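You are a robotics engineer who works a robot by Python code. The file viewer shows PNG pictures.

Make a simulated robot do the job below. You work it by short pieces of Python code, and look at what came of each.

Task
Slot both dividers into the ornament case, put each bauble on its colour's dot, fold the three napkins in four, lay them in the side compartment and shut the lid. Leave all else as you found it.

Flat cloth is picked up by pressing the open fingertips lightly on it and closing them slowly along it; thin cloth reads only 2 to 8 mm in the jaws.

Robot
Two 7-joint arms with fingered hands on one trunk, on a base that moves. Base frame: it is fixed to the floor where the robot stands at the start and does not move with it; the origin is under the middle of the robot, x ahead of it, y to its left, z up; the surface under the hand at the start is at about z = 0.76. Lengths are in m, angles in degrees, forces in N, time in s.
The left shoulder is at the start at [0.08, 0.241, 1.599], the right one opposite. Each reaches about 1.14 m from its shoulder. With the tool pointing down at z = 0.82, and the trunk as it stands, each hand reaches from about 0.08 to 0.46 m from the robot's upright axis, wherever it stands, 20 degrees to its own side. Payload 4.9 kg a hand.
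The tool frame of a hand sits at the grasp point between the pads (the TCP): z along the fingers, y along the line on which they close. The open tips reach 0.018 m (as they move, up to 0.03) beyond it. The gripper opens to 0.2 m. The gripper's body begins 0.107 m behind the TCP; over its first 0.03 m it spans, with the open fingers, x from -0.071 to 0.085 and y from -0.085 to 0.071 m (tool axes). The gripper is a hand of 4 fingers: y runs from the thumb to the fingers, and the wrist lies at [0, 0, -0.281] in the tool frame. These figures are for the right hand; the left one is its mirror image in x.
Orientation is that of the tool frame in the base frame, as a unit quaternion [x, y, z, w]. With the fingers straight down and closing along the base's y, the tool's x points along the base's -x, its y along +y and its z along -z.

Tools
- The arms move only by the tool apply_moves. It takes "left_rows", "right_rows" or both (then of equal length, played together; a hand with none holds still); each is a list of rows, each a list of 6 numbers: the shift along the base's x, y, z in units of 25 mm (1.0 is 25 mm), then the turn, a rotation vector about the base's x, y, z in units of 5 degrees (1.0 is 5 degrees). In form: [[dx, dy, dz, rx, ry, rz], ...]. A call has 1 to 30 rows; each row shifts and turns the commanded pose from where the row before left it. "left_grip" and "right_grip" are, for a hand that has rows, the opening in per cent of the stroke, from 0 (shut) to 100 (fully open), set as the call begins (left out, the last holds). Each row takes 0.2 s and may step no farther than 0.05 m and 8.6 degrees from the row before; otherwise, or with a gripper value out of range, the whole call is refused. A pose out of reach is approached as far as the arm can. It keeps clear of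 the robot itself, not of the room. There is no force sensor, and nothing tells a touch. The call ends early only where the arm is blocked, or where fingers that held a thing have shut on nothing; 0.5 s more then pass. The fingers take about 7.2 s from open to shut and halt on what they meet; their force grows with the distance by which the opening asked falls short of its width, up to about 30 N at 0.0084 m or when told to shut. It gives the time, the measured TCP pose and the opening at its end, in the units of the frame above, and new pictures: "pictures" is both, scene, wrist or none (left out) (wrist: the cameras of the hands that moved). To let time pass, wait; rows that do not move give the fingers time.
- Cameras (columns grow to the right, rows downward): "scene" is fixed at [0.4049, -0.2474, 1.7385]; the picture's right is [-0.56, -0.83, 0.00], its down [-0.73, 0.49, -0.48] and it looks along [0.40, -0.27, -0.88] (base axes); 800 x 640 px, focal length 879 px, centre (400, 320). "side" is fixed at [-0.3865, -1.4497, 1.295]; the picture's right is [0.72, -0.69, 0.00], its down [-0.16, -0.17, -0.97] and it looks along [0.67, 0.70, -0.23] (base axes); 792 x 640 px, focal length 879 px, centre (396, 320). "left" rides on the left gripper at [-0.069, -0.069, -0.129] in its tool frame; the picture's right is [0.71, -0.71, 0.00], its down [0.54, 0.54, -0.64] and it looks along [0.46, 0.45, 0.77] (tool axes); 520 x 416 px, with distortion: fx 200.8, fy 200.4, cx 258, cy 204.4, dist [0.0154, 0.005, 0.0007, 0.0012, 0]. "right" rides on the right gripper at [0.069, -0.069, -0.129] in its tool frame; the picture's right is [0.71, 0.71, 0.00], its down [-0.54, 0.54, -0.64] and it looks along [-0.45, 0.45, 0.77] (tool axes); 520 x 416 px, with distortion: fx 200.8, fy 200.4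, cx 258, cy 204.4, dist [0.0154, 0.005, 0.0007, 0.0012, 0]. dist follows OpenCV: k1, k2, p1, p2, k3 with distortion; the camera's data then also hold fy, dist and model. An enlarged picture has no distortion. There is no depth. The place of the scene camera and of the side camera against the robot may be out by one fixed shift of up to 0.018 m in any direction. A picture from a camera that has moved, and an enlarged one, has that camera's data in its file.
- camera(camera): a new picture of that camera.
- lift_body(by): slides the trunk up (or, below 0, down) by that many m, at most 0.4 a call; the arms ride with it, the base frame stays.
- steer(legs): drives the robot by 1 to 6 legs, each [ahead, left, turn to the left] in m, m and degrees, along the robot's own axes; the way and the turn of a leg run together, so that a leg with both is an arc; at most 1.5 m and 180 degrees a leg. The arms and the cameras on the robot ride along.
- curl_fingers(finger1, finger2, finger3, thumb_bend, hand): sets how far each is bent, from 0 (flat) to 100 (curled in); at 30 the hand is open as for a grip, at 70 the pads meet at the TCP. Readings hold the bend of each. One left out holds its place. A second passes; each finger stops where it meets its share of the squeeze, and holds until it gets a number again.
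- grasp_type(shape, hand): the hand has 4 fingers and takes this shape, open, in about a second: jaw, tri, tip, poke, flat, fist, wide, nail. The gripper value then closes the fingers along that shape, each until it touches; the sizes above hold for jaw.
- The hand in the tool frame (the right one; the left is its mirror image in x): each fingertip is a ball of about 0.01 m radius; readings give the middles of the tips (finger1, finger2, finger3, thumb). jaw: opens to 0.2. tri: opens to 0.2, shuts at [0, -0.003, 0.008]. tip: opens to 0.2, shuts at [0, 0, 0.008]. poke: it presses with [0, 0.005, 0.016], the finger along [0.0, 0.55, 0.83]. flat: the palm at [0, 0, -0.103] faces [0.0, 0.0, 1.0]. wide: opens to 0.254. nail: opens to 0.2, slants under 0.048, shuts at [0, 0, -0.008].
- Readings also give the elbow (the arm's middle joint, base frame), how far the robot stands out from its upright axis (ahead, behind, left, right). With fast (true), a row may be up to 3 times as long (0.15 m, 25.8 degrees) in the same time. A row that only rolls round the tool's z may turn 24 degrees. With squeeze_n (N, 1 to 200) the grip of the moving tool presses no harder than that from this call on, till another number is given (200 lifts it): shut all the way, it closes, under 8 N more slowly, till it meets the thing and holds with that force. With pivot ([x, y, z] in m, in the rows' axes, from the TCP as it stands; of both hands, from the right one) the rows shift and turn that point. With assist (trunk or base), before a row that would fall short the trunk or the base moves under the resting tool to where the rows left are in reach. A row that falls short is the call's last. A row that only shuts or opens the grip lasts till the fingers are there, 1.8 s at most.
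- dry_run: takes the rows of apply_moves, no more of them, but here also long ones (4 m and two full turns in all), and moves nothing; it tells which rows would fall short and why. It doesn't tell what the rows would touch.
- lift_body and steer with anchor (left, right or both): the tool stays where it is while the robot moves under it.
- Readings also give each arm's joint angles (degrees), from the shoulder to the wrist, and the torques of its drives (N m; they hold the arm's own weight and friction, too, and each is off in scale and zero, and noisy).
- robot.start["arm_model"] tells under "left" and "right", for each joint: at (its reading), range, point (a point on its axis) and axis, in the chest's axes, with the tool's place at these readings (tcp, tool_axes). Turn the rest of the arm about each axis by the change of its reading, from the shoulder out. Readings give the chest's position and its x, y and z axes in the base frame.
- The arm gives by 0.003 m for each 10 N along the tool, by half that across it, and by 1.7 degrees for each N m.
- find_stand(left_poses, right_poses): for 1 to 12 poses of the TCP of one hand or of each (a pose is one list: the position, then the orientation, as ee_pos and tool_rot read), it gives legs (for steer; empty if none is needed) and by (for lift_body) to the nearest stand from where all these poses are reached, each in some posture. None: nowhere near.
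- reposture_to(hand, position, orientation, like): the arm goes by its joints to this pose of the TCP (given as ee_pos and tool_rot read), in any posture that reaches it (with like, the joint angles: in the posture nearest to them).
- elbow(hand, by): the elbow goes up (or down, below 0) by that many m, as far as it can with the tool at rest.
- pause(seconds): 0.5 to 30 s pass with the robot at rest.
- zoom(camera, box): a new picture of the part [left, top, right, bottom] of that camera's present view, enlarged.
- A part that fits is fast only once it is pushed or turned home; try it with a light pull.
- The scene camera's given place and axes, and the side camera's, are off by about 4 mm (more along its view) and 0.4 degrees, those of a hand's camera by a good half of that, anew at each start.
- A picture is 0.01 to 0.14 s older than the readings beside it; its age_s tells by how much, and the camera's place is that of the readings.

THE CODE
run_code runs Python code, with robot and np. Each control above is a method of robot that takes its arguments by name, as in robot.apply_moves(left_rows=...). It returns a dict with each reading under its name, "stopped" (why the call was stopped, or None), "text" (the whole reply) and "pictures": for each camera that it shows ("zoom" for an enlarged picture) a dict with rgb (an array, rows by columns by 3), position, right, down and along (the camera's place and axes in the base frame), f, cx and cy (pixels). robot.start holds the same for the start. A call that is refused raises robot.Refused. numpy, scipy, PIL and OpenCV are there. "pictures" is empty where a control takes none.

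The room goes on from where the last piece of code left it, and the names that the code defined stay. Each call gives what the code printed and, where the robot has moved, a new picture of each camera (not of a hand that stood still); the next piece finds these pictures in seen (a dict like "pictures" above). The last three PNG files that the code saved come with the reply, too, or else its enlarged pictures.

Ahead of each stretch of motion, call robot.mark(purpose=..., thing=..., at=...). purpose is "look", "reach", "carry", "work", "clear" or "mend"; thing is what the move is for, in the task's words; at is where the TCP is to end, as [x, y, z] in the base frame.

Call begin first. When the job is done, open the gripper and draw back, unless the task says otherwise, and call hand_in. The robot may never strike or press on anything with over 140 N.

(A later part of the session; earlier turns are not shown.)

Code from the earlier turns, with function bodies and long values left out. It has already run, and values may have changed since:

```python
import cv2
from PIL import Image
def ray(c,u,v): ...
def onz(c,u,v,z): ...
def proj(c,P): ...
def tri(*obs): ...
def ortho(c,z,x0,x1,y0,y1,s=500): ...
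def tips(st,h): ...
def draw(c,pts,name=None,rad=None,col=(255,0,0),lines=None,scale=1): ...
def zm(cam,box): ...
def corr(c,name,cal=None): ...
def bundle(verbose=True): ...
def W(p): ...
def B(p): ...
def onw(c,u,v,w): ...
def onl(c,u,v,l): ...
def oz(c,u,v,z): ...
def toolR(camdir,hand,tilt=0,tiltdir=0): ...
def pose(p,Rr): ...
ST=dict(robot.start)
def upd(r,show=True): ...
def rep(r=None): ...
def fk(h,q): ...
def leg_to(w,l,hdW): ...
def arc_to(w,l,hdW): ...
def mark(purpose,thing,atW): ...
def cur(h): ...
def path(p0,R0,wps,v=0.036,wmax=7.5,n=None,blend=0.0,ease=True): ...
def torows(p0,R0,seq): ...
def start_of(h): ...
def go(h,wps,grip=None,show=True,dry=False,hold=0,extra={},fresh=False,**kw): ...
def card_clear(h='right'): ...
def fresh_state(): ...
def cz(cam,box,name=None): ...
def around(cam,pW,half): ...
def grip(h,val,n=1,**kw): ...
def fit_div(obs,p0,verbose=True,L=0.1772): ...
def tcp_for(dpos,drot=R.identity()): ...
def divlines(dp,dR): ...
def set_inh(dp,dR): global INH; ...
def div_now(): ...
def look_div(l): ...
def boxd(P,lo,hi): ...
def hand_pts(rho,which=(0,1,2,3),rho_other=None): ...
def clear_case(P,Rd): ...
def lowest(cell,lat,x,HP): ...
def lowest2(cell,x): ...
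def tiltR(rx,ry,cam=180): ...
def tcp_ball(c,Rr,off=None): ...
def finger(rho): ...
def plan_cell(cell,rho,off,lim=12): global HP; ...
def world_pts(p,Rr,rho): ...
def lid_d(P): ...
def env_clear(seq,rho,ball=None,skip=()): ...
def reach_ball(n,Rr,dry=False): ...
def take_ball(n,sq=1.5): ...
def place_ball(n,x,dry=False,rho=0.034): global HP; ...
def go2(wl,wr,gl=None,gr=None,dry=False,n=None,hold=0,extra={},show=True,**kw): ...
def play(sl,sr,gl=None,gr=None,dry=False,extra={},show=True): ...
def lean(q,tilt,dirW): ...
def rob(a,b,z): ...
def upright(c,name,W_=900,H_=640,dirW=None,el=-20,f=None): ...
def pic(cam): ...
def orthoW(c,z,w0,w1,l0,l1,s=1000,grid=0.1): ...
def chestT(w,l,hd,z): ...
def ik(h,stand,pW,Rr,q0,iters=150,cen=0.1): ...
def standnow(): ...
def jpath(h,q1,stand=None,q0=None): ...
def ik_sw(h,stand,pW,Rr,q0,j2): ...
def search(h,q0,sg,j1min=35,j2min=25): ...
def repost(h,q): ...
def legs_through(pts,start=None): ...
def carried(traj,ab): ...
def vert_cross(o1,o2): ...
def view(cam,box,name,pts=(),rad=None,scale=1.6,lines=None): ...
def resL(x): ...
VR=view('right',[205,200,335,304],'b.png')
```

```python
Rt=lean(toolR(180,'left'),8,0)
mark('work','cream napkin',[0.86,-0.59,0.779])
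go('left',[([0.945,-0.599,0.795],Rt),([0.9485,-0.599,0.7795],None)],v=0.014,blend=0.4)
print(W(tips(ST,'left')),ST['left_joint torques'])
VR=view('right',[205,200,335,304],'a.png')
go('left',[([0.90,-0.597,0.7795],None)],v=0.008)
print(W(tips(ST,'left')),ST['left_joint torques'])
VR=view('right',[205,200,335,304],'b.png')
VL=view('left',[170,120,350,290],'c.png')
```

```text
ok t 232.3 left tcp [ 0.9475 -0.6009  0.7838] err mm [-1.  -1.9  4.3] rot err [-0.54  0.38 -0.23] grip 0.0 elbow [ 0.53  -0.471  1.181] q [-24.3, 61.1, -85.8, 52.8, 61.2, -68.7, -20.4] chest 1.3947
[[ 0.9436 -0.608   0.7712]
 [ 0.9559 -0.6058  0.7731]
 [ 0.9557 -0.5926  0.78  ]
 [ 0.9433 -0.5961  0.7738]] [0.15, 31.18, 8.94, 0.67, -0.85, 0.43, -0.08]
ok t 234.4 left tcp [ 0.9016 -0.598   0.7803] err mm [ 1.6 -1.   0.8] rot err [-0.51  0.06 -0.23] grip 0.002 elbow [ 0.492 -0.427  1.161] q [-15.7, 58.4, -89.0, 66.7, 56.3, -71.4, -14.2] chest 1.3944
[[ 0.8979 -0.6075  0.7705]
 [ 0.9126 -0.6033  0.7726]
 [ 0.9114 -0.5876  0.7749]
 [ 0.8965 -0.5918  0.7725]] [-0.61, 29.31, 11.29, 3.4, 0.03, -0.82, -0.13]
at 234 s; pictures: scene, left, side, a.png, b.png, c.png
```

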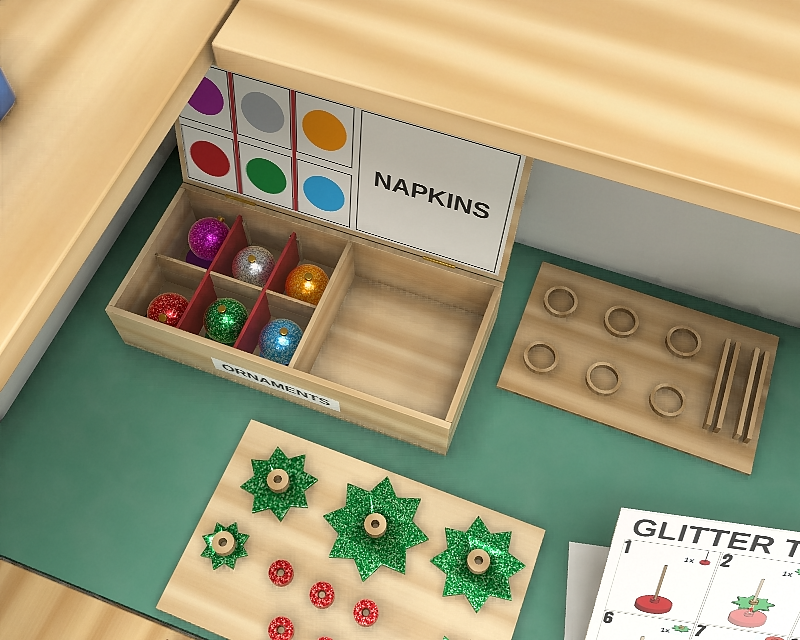

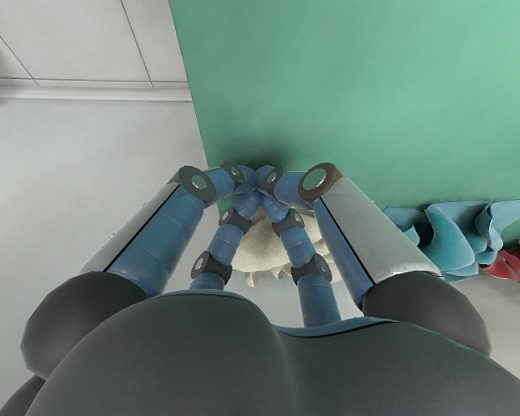

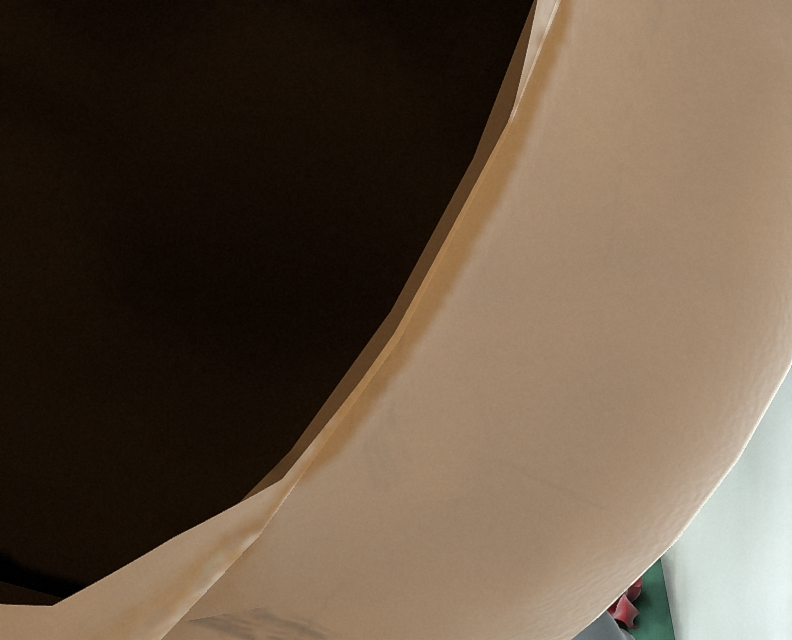

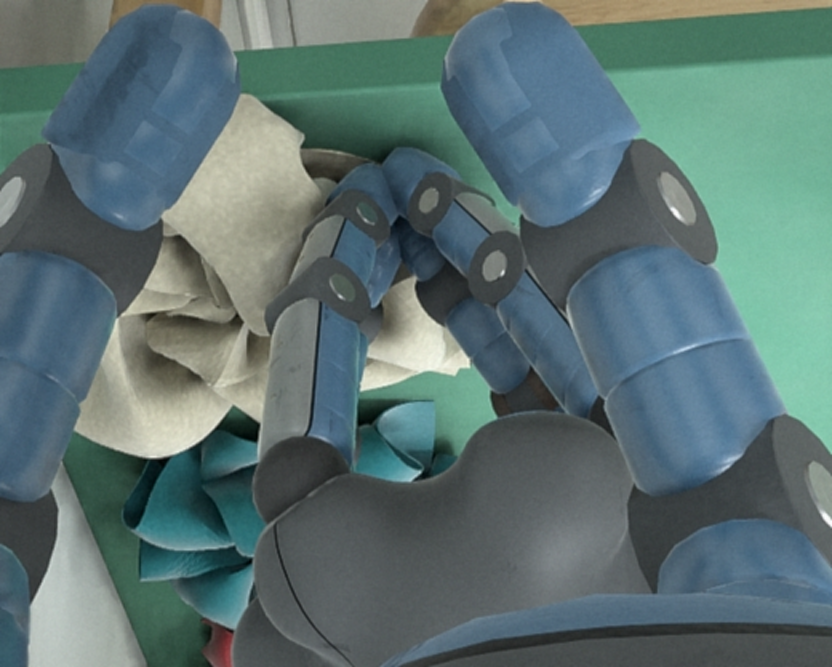

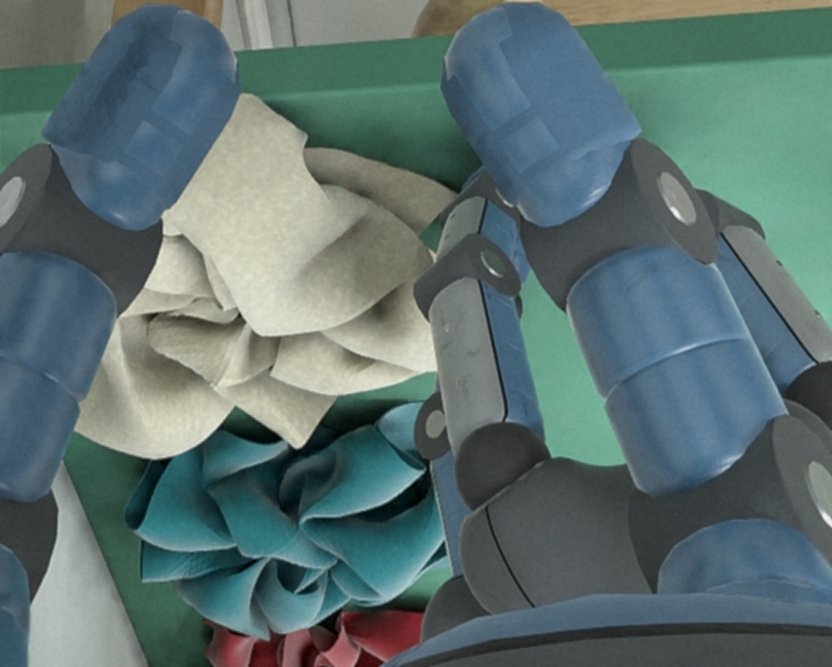

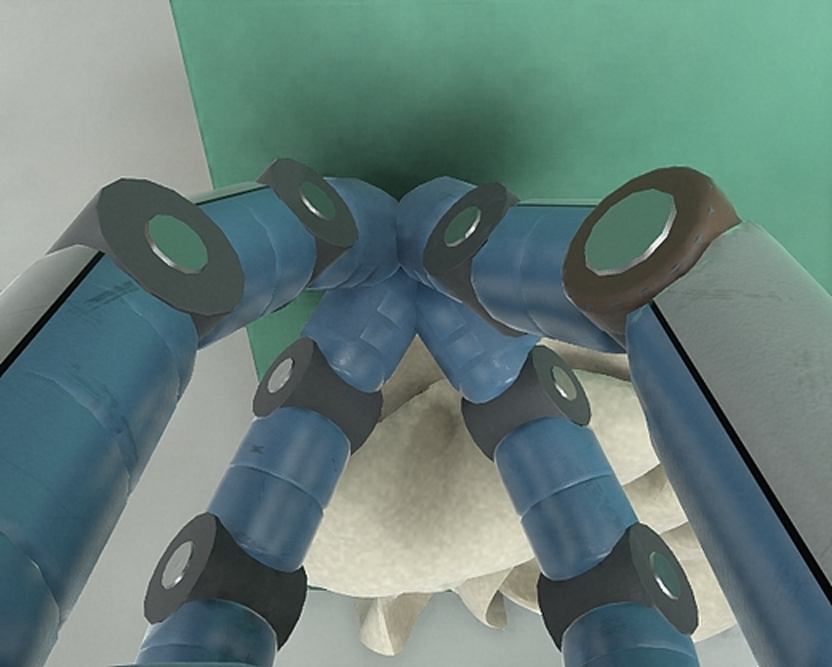

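```python
mark('mend','cream napkin',[0.96,-0.585,0.86])
go('left',[([0.90,-0.595,0.80],None),([0.955,-0.58,0.865],lean(toolR(180,'left'),6,0))],grip=40,v=0.025,blend=0.6)
VL=view('left',[185,110,345,250],'a.png')
VR=view('right',[205,200,305,280],'b.png')
```

```text
ok t 236.1 left tcp [ 0.9556 -0.5816  0.8639] err mm [ 0.6 -1.6 -1.1] rot err [-0.11 -0.03 -0.31] grip 0.0815 elbow [ 0.535 -0.444  1.216] q [-21.5, 65.8, -83.6, 58.4, 63.4, -77.0, -20.0] chest 1.3943
at 236 s; pictures: scene, left, side, a.png, b.png
```

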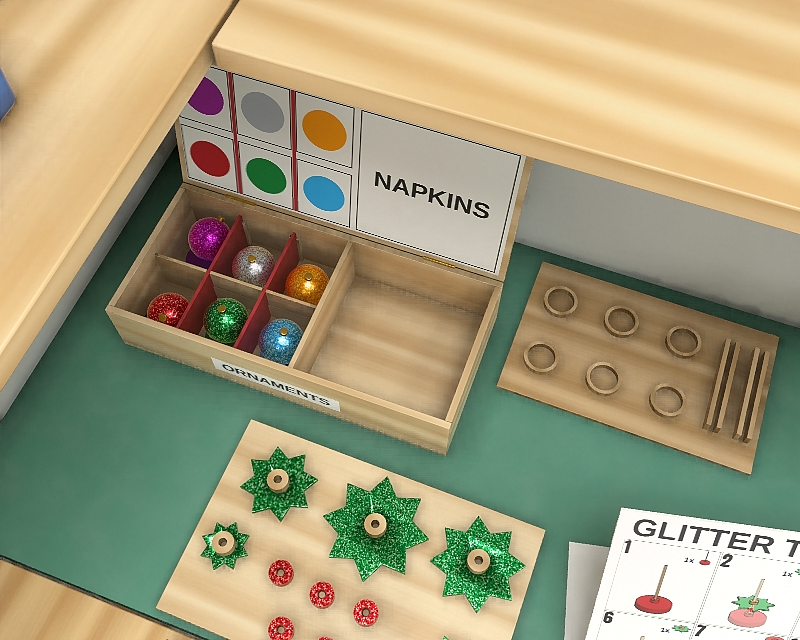

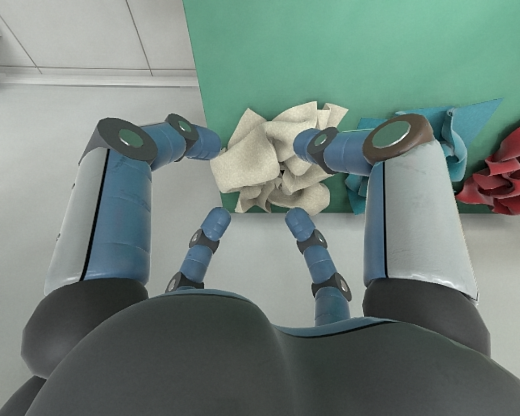

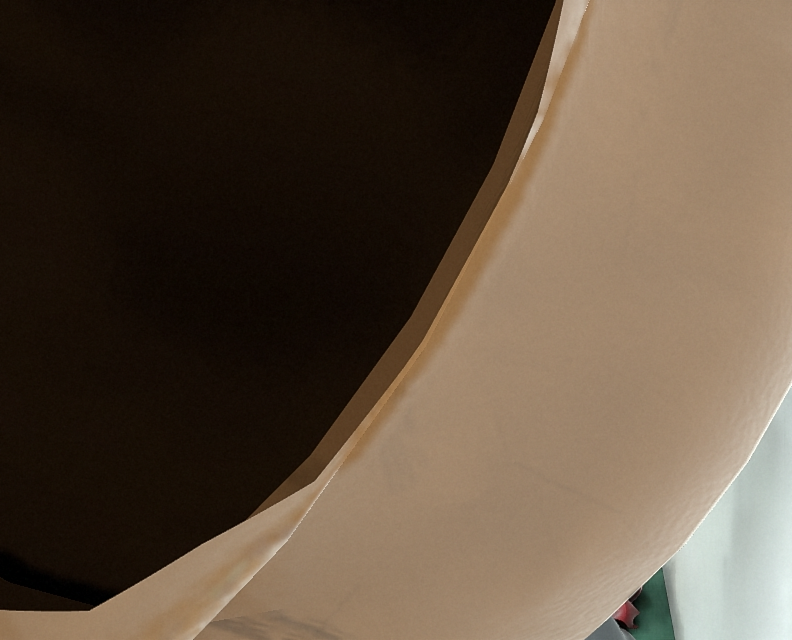

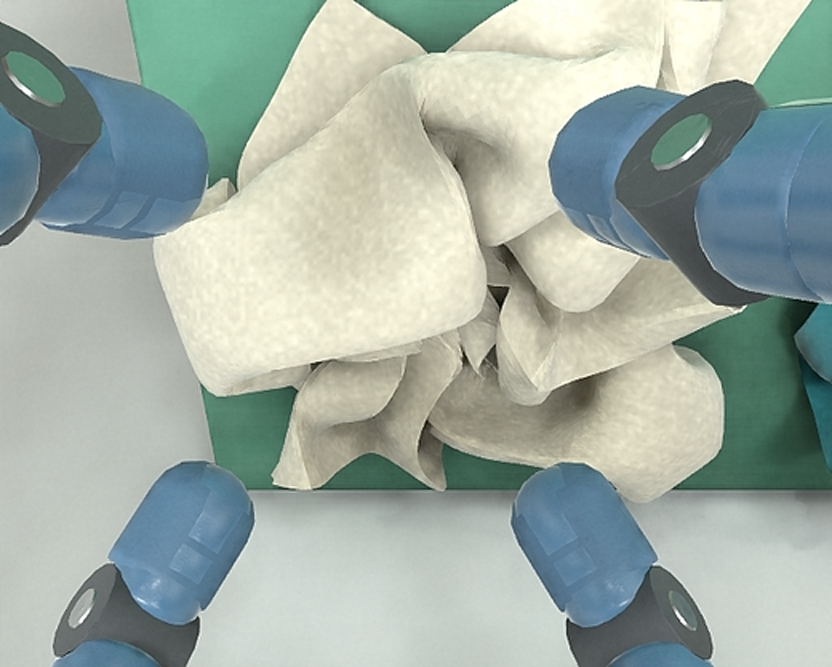

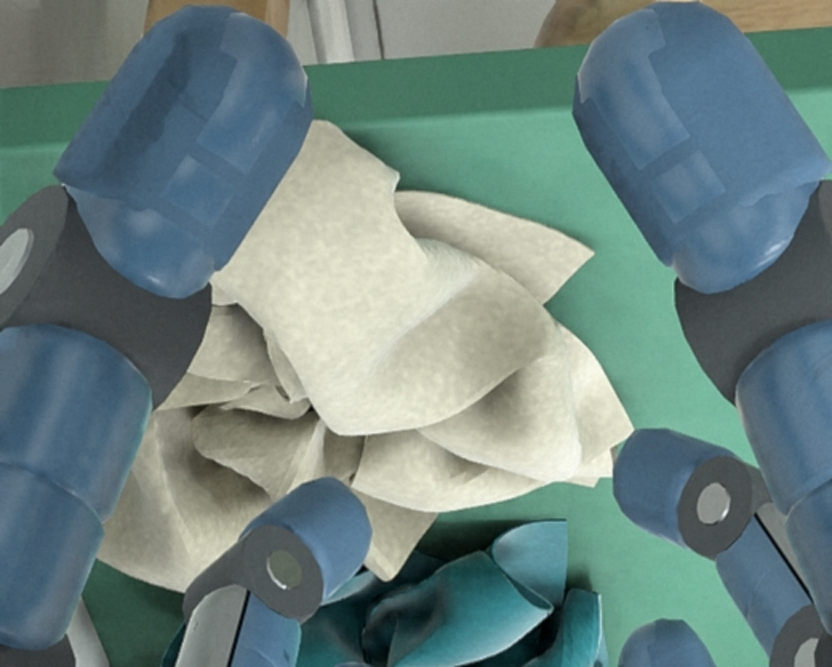

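```python
import inspect
rep()
```

```text
t 236.1 base W [ 0.328 -0.838] hd 55.1 chest z 1.3943
left tcp [ 0.9556 -0.5816  0.8639] grip 0.0815 elbow [ 0.535 -0.444  1.216] q [-21.5, 65.8, -83.6, 58.4, 63.4, -77.0, -20.0]
right tcp [ 0.9499 -0.8193  0.9302] grip 0.0503 elbow [ 0.898 -1.211  1.341] q [102.1, 85.4, -115.9, 131.7, 68.5, -74.3, -40.9]
at 236 s; pictures: none, as the robot has not moved
```

```python
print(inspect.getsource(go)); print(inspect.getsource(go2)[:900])
cl=pic('left');cr=pic('right')
Image.fromarray(cv2.resize(cl['rgb'],None,fx=2,fy=2,interpolation=cv2.INTER_CUBIC)).save('a.png')
Image.fromarray(cv2.resize(cr['rgb'],None,fx=2,fy=2,interpolation=cv2.INTER_CUBIC)).save('b.png')
Image.fromarray(orthoW(cr,0.77,0.5,1.12,-0.7,0.0,s=1400)).save('c.png')
print(W(cl['position']),W(cr['position']))
```

```text
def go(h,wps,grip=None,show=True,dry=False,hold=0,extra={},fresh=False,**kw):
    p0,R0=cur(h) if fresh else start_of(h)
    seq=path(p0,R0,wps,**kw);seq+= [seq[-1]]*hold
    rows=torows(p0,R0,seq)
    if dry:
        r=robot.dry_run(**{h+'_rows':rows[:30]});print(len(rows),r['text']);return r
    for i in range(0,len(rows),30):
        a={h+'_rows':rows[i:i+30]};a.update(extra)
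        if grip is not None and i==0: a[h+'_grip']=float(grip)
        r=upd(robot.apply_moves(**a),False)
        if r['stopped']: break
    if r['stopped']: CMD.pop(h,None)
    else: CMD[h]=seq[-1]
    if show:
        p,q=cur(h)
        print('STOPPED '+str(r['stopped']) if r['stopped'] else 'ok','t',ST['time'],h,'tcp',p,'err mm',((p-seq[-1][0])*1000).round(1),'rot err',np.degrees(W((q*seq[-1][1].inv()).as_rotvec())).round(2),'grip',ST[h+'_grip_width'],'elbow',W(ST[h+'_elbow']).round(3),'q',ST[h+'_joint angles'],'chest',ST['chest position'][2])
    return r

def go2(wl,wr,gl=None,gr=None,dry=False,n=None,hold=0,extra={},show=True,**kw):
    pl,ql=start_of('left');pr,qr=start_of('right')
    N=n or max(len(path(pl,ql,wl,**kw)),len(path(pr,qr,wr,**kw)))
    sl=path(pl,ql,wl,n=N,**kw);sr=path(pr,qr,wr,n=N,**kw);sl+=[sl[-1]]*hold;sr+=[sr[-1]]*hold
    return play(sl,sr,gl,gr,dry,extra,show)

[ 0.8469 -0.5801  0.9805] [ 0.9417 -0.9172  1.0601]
at 236 s; pictures: a.png, b.png, c.png
```

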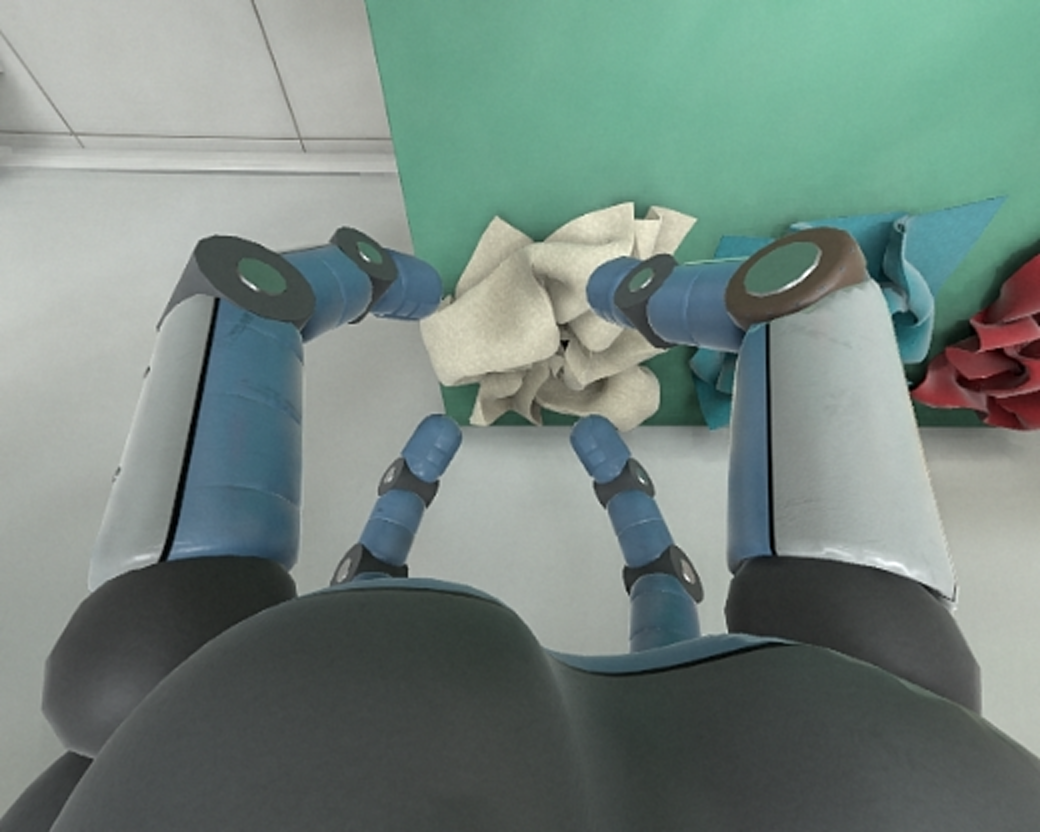

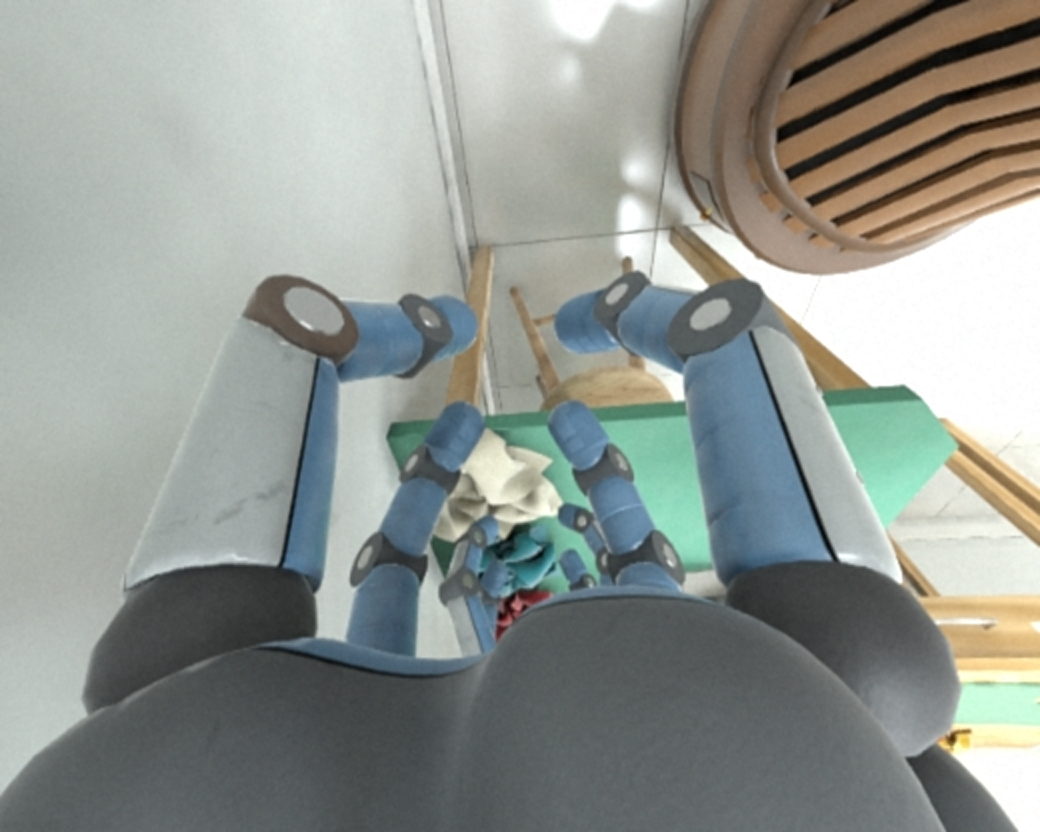

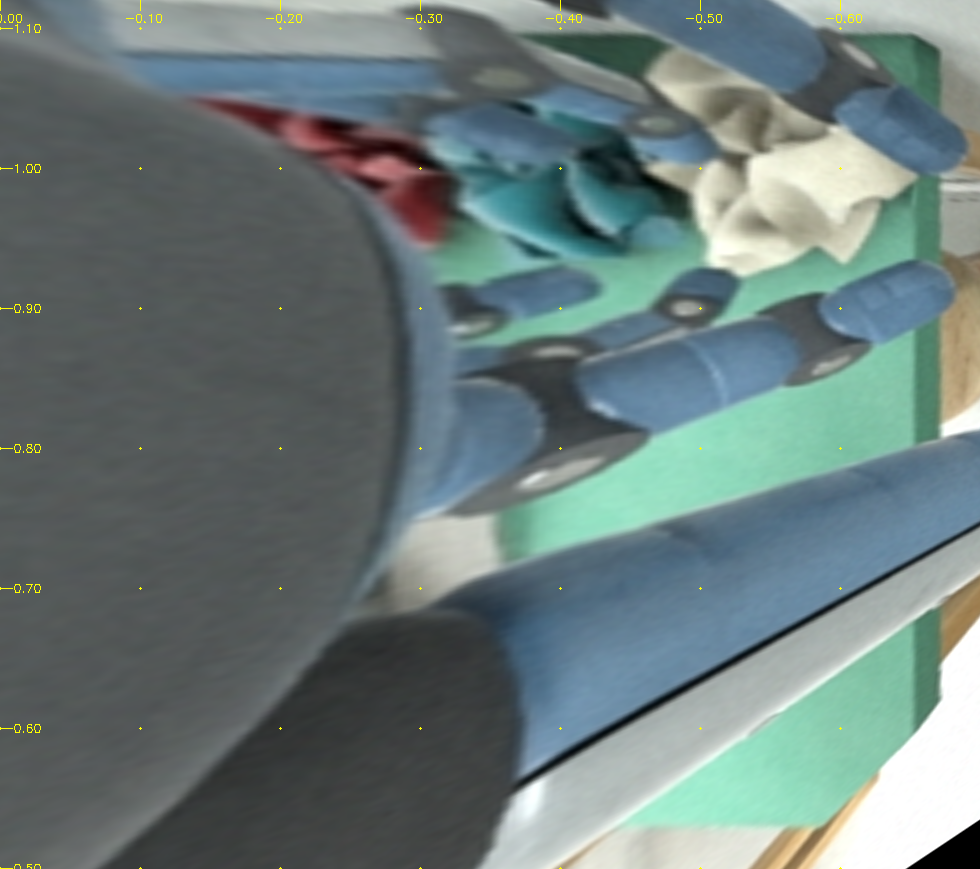

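```python
VL=view('left',[195,90,365,226],'a.png',scale=1.3)
VR=view('right',[205,205,305,285],'b.png',scale=1.3)
print(VL['rgb'].shape,VR['rgb'].shape)
```

```text
(542, 676, 3) (542, 676, 3)
at 236 s; pictures: a.png, b.png
```

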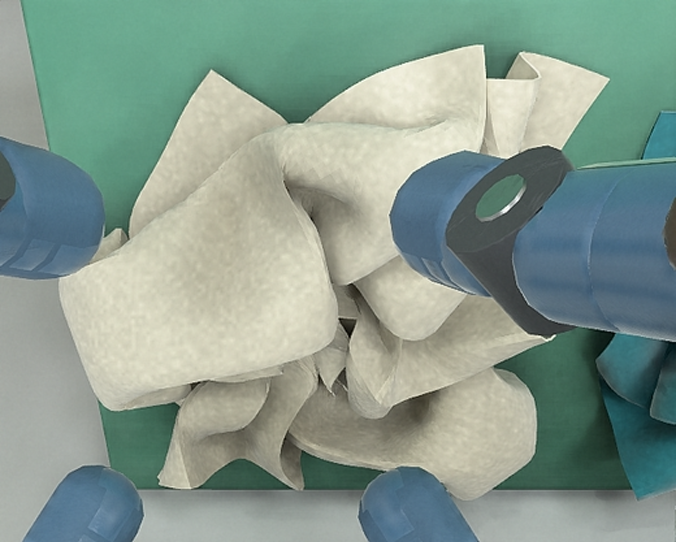

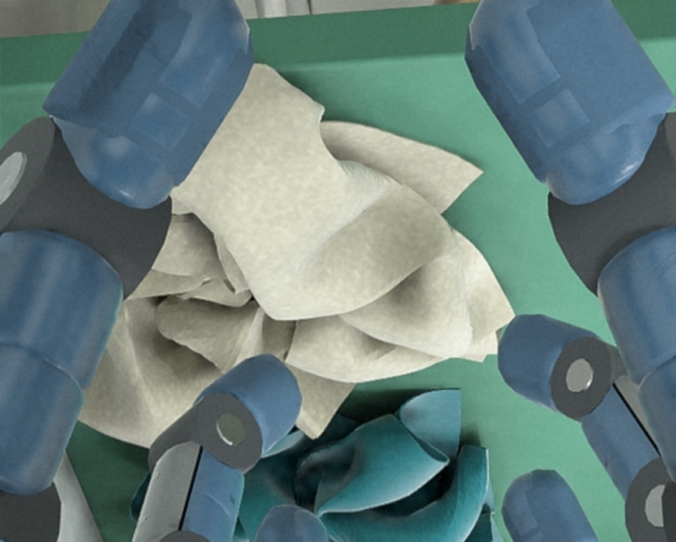

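```python
for n,(u,v) in dict(A=(608,78),rip=(522,53),rip2=(540,75),pl=(484,45),pl2=(487,78),Aedge=(563,148),B=(212,70),junc=(280,135)).items():
    print(n,[oz(VL,u,v,z)[:2].round(3) for z in (0.763,0.775,0.79)])
for n,(a,b) in dict(B=((212,70),(482,172)),pl=((484,45),(514,316)),junc=((278,135),(442,215)),ft=((335,335),(272,316))).items():
    X,e=tri((VL,*a),(VR,*b));print(n,W(X).round(4),np.round(e,4))
VL2=view('left',[290,92,360,148],'a.png',scale=1.6)
VR2=view('right',[262,240,292,264],'b.png',scale=1.6)
```

```text
A [array([ 0.932, -0.489]), array([ 0.927, -0.494]), array([ 0.921, -0.501])]
rip [array([ 0.925, -0.513]), array([ 0.921, -0.517]), array([ 0.916, -0.522])]
rip2 [array([ 0.931, -0.507]), array([ 0.926, -0.511]), array([ 0.92 , -0.516])]
pl [array([ 0.923, -0.523]), array([ 0.919, -0.527]), array([ 0.914, -0.53 ])]
pl2 [array([ 0.931, -0.521]), array([ 0.927, -0.524]), array([ 0.921, -0.528])]
Aedge [array([ 0.95 , -0.496]), array([ 0.945, -0.501]), array([ 0.938, -0.506])]
B [array([ 0.929, -0.593]), array([ 0.925, -0.592]), array([ 0.919, -0.591])]
junc [array([ 0.947, -0.575]), array([ 0.941, -0.575]), array([ 0.934, -0.576])]
B [ 0.9301 -0.5929  0.762 ] [0.0006 0.0006]
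pl [ 0.922  -0.5245  0.7677] [0.0004 0.0004]
junc [ 0.945  -0.5758  0.7648] [0.0006 0.0006]
ft [ 1.001  -0.5568  0.7847] [0.0018 0.0018]
at 236 s; pictures: a.png, b.png
```

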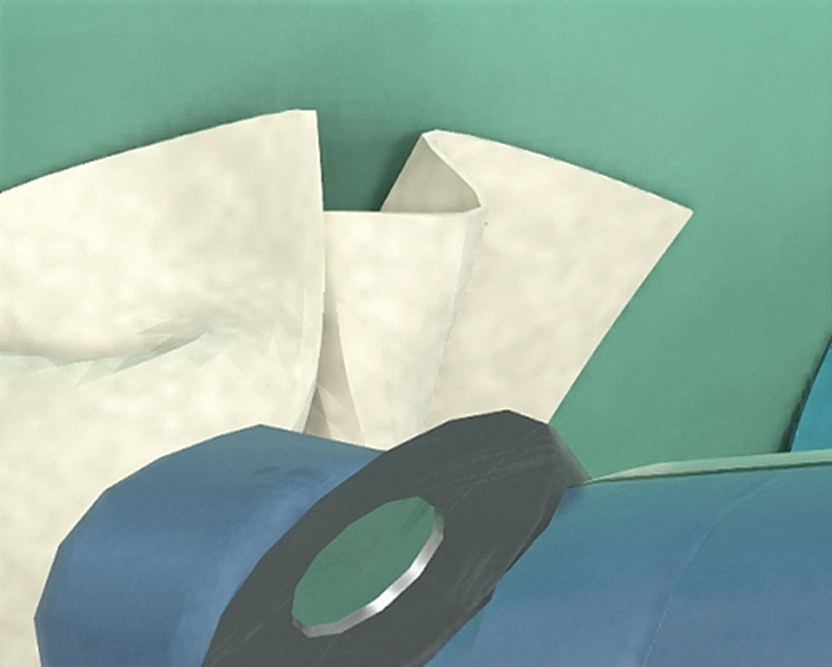

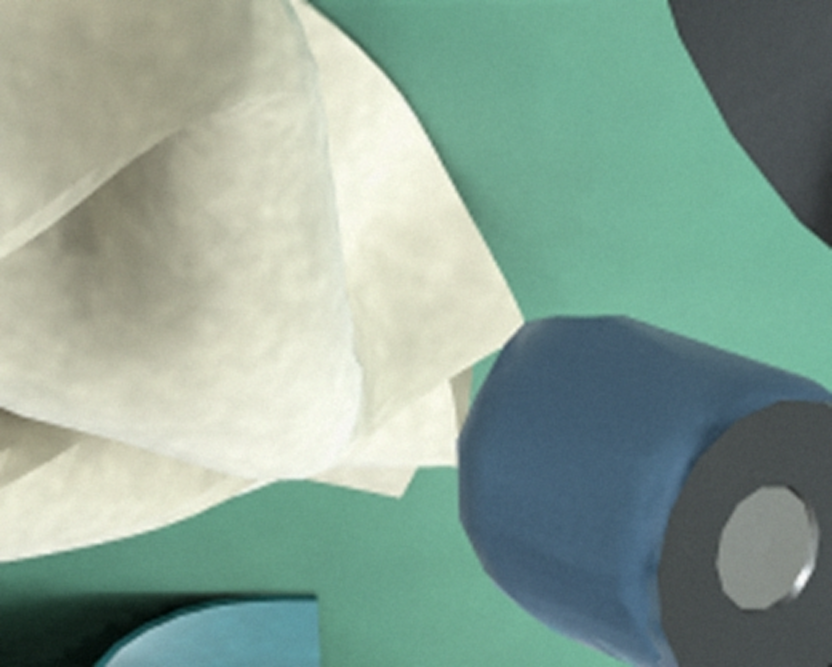

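```python
p,q=cur('left')
print(W(q.as_matrix()[:,2]), W(q.as_matrix()[:,1]))
for cd in (135,225):
  for tl in (0,4,8):
    q=lean(toolR(cd,'left'),tl,10)
    print(cd,tl,end=' ')
    go('left',[((0.94,-0.503,0.83),q),((0.935,-0.501,0.781),q)],dry=True)
```

```text
[ 0.105  -0.0024 -0.9945] [ 0.6994 -0.7107  0.0756]
135 0 9 every row is in reach
left fingertips at the last pose, as now bent (base frame): [[0.097, -1.013, 0.772], [0.084, -1.083, 0.772], [0.154, -1.095, 0.772], [0.166, -1.025, 0.772]]
135 4 9 every row is in reach
left fingertips at the last pose, as now bent (base frame): [[0.097, -1.013, 0.769], [0.085, -1.083, 0.771], [0.154, -1.095, 0.775], [0.167, -1.025, 0.772]]
135 8 9 every row is in reach
left fingertips at the last pose, as now bent (base frame): [[0.098, -1.014, 0.765], [0.085, -1.083, 0.771], [0.154, -1.095, 0.779], [0.167, -1.026, 0.773]]
225 0 9 every row is in reach
left fingertips at the last pose, as now bent (base frame): [[0.084, -1.083, 0.772], [0.154, -1.095, 0.772], [0.166, -1.026, 0.772], [0.097, -1.013, 0.772]]
225 4 9 every row is in reach
left fingertips at the last pose, as now bent (base frame): [[0.085, -1.083, 0.771], [0.154, -1.095, 0.775], [0.167, -1.025, 0.772], [0.097, -1.013, 0.768]]
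225 8 9 every row is in reach
left fingertips at the last pose, as now bent (base frame): [[0.085, -1.083, 0.771], [0.154, -1.095, 0.779], [0.167, -1.026, 0.773], [0.098, -1.014, 0.765]]
at 236 s; pictures: scene, side
```

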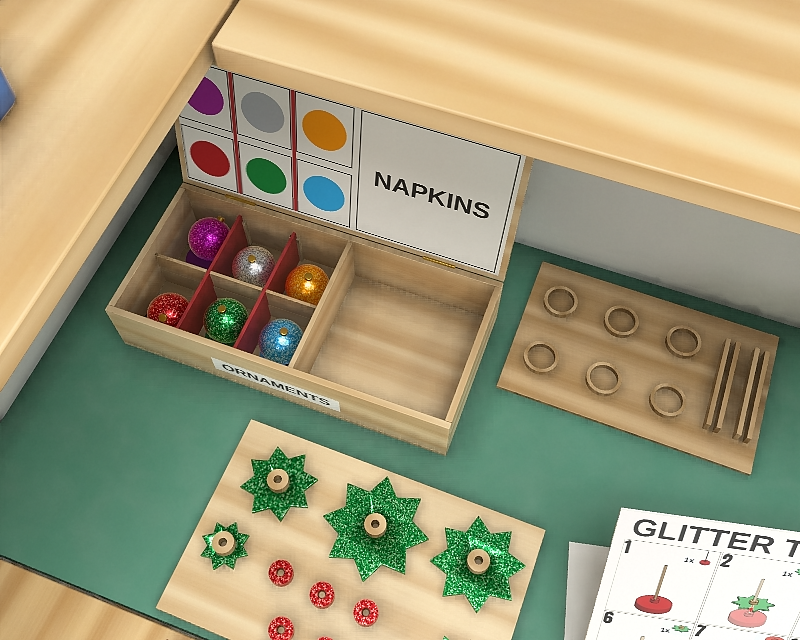

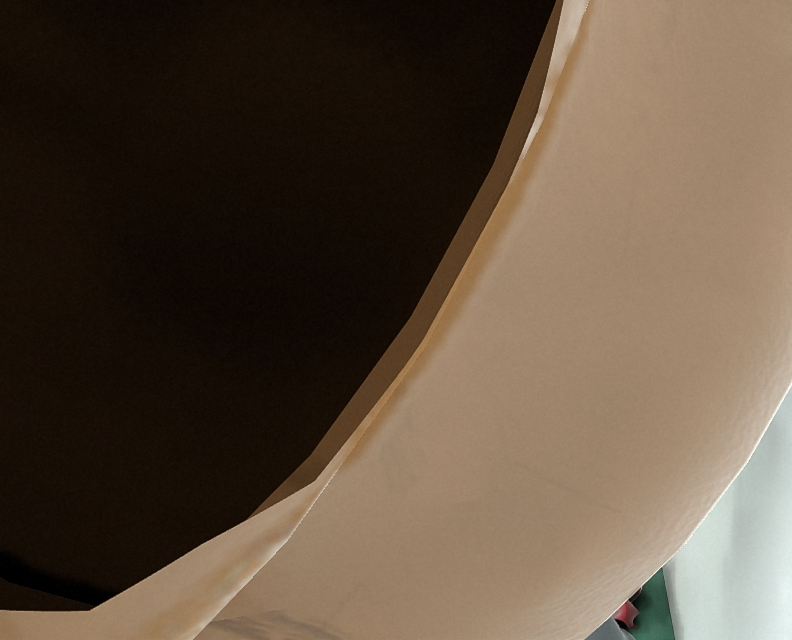

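```python
q=toolR(225,'left')
PA=np.array([0.936,-0.501,0.7808])
mark('reach','cream napkin',PA)
go('left',[(PA+[0,0,0.035],q),(PA,q)],grip=10,n=14,blend=0.4)
print(W(tips(ST,'left')).round(4),ST['left_bend'])
VL=view('left',[200,140,320,236],'a.png',scale=1.5)
VR=view('right',[225,215,305,279],'b.png',scale=1.5)
```

```text
ok t 239.2 left tcp [ 0.9371 -0.5023  0.7802] err mm [ 1.1 -1.3 -0.6] rot err [-0.36 -0.01 -0.16] grip 0.02 elbow [ 0.537 -0.477  1.188] q [-25.6, 61.5, -77.1, 38.0, 62.7, -74.9, 8.6] chest 1.3938
[[ 0.9368 -0.5223  0.7723]
 [ 0.9574 -0.5022  0.7725]
 [ 0.9377 -0.483   0.7722]
 [ 0.9164 -0.5021  0.7721]] [67.0, 66.0, 66.0, 66.0]
at 239 s; pictures: scene, left, side, a.png, b.png
```

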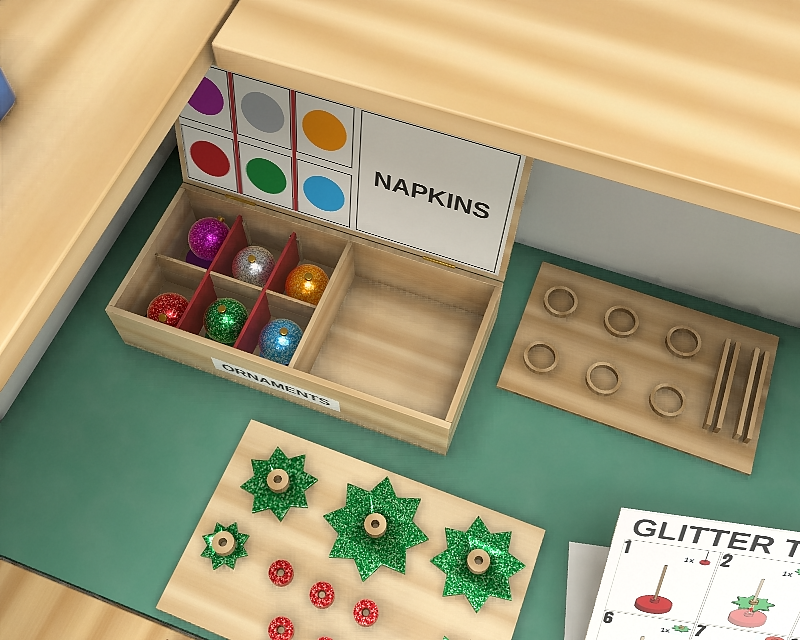

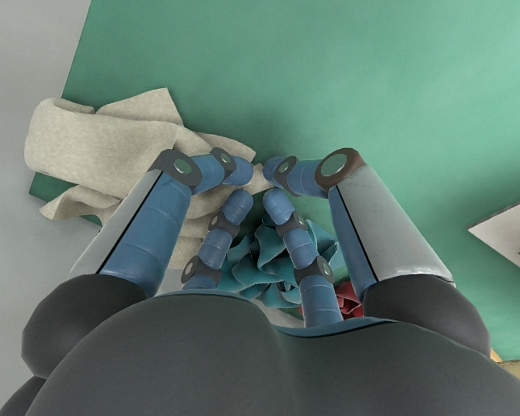

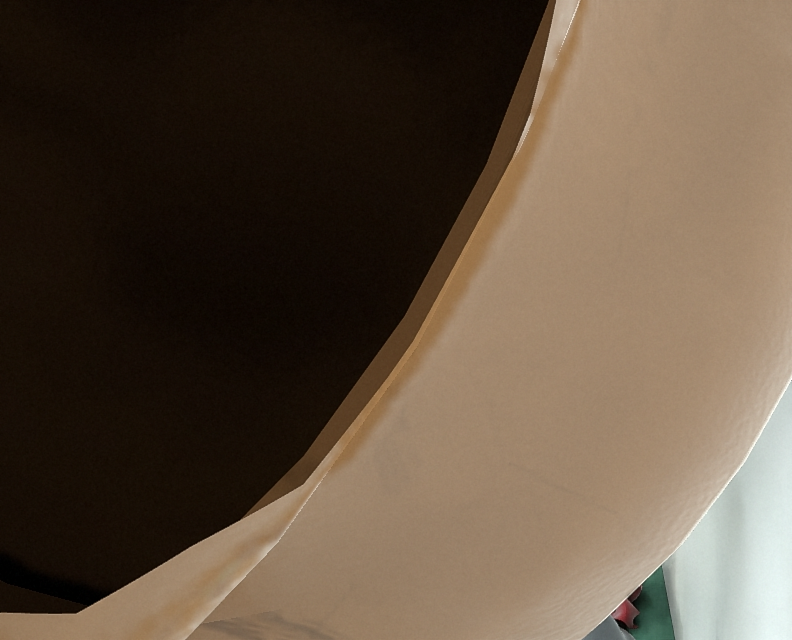

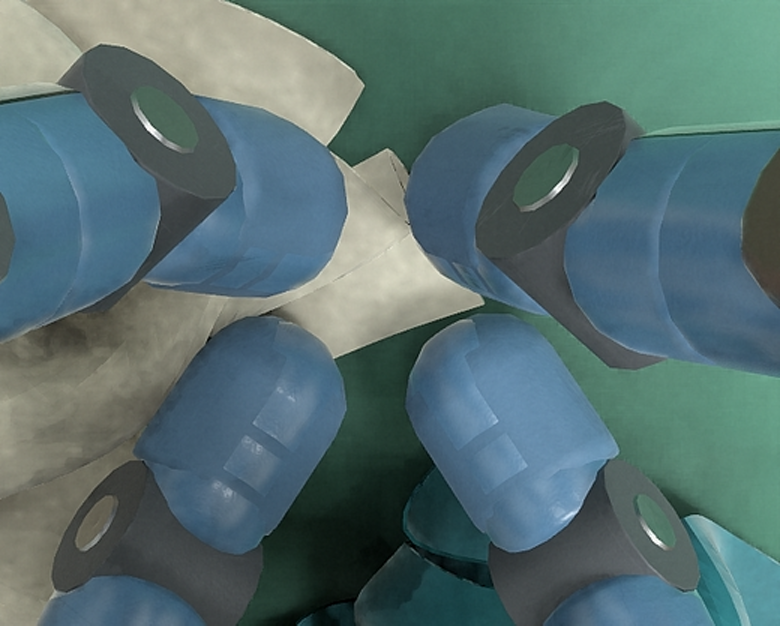

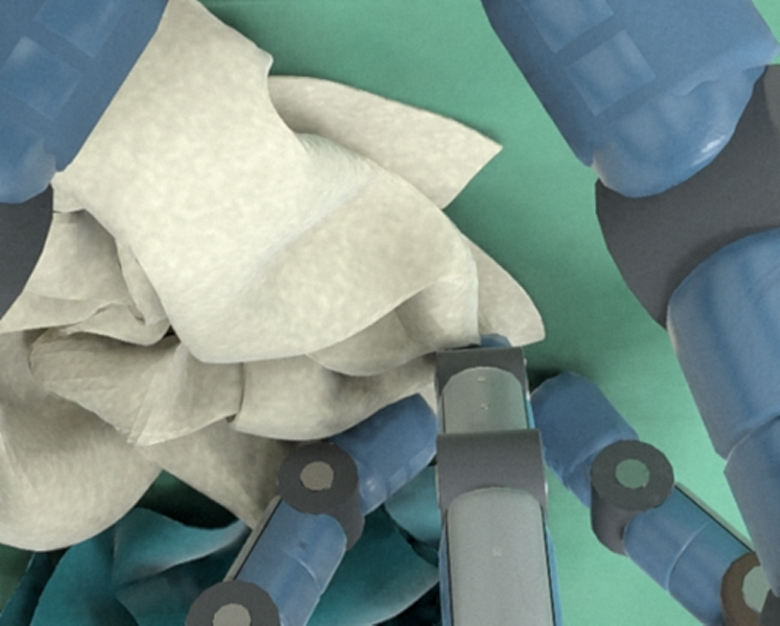

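```python
grip('left',0,n=4)
print(W(tips(ST,'left')).round(4),ST['left_bend'])
VL=view('left',[200,140,320,236],'a.png',scale=1.5)
VR=view('right',[225,215,305,279],'b.png',scale=1.5)
```

```text
None t 241.0 tcp [ 0.9364 -0.5009  0.7821] grip 0.0 [70.0, 70.0, 68.0, 70.0] [[-0.0126, 0.0005, 0.0067], [-0.001, 0.0084, 0.0105], [0.01, 0.0021, 0.0108], [0.0, -0.0063, 0.0116]]
[[ 0.9368 -0.5135  0.7754]
 [ 0.9447 -0.5019  0.7716]
 [ 0.9384 -0.4909  0.7713]
 [ 0.93   -0.5009  0.7705]] [70.0, 70.0, 68.0, 70.0]
at 241 s; pictures: scene, left, side, a.png, b.png
```

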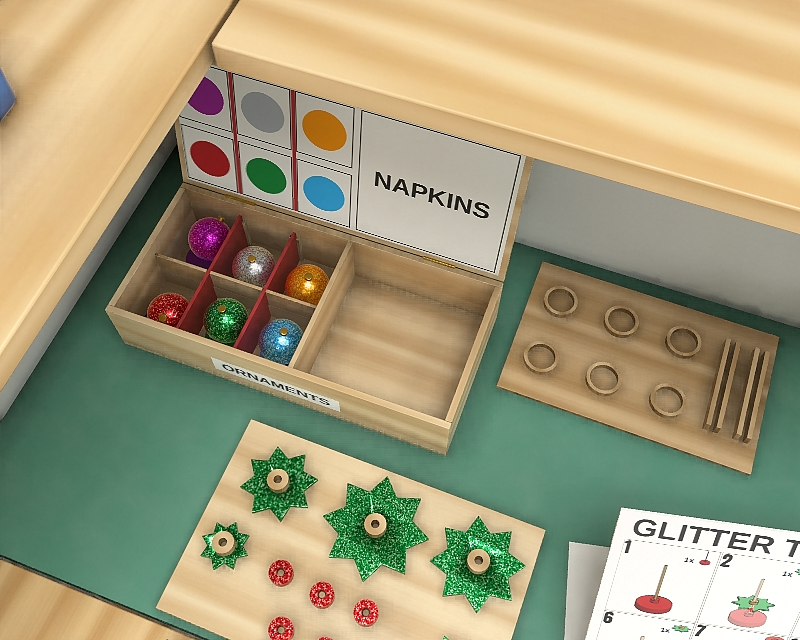

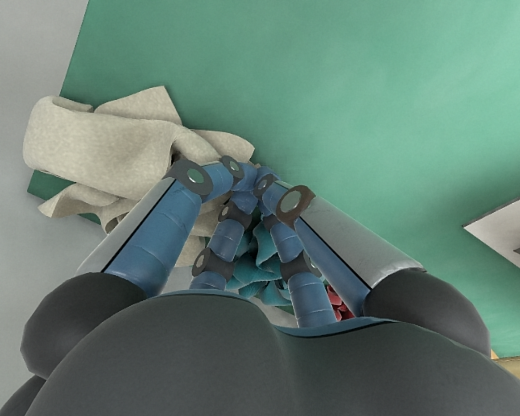

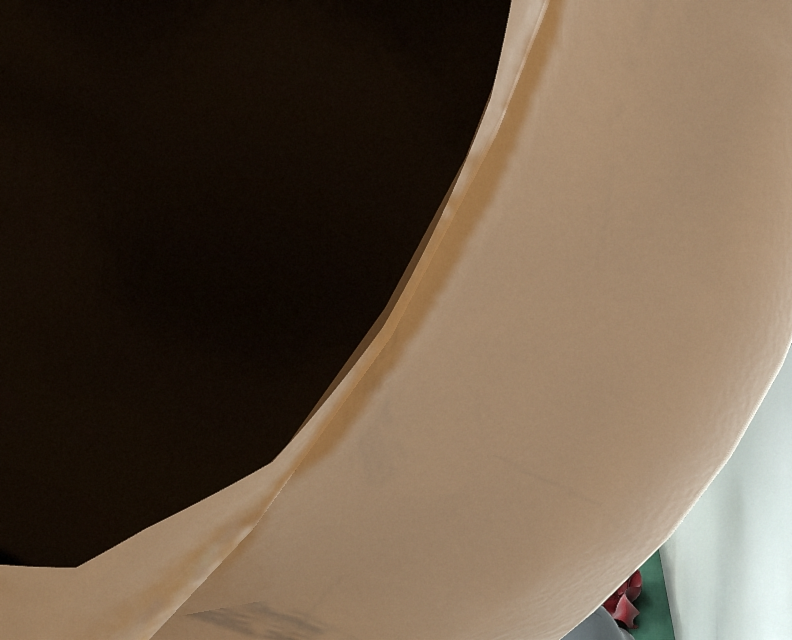

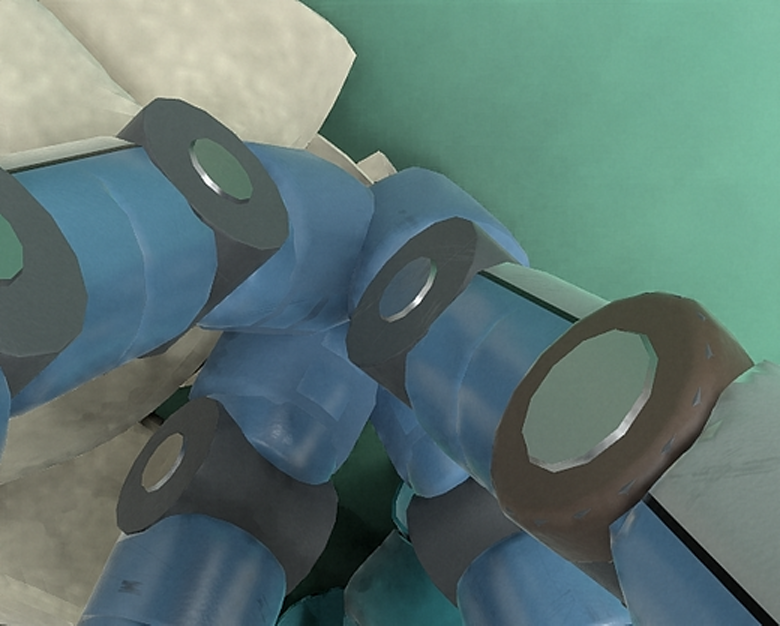

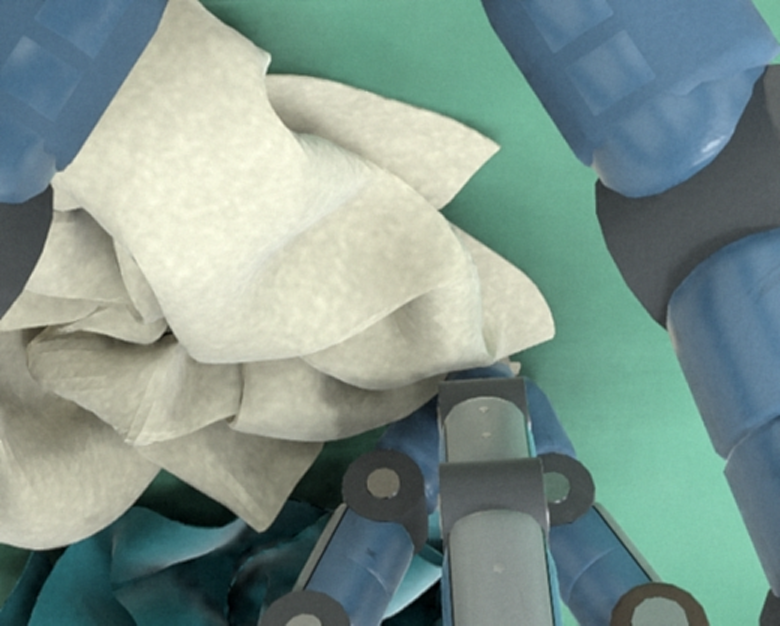

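```python
mark('carry','cream napkin',PA+[-0.02,0,0.04])
go('left',[(PA+[-0.005,0,0.02],None),(PA+[-0.02,0,0.04],None)],v=0.012)
print(W(tips(ST,'left')).round(4),ST['left_bend'])
VL=view('left',[180,110,340,238],'a.png',scale=1.5)
VR=view('right',[225,215,325,295],'b.png',scale=1.5)
```

```text
ok t 242.5 left tcp [ 0.9168 -0.5018  0.8192] err mm [ 0.8 -0.8 -1.6] rot err [-0.29 -0.15 -0.16] grip 0.0 elbow [ 0.512 -0.428  1.191] q [-17.7, 62.0, -80.5, 53.1, 62.2, -80.1, 15.5] chest 1.3942
[[ 0.9147 -0.5138  0.8124]
 [ 0.9245 -0.5032  0.8101]
 [ 0.9172 -0.4905  0.8076]
 [ 0.9091 -0.5021  0.8094]] [70.0, 70.0, 68.0, 70.0]
at 242 s; pictures: scene, left, side, a.png, b.png
```

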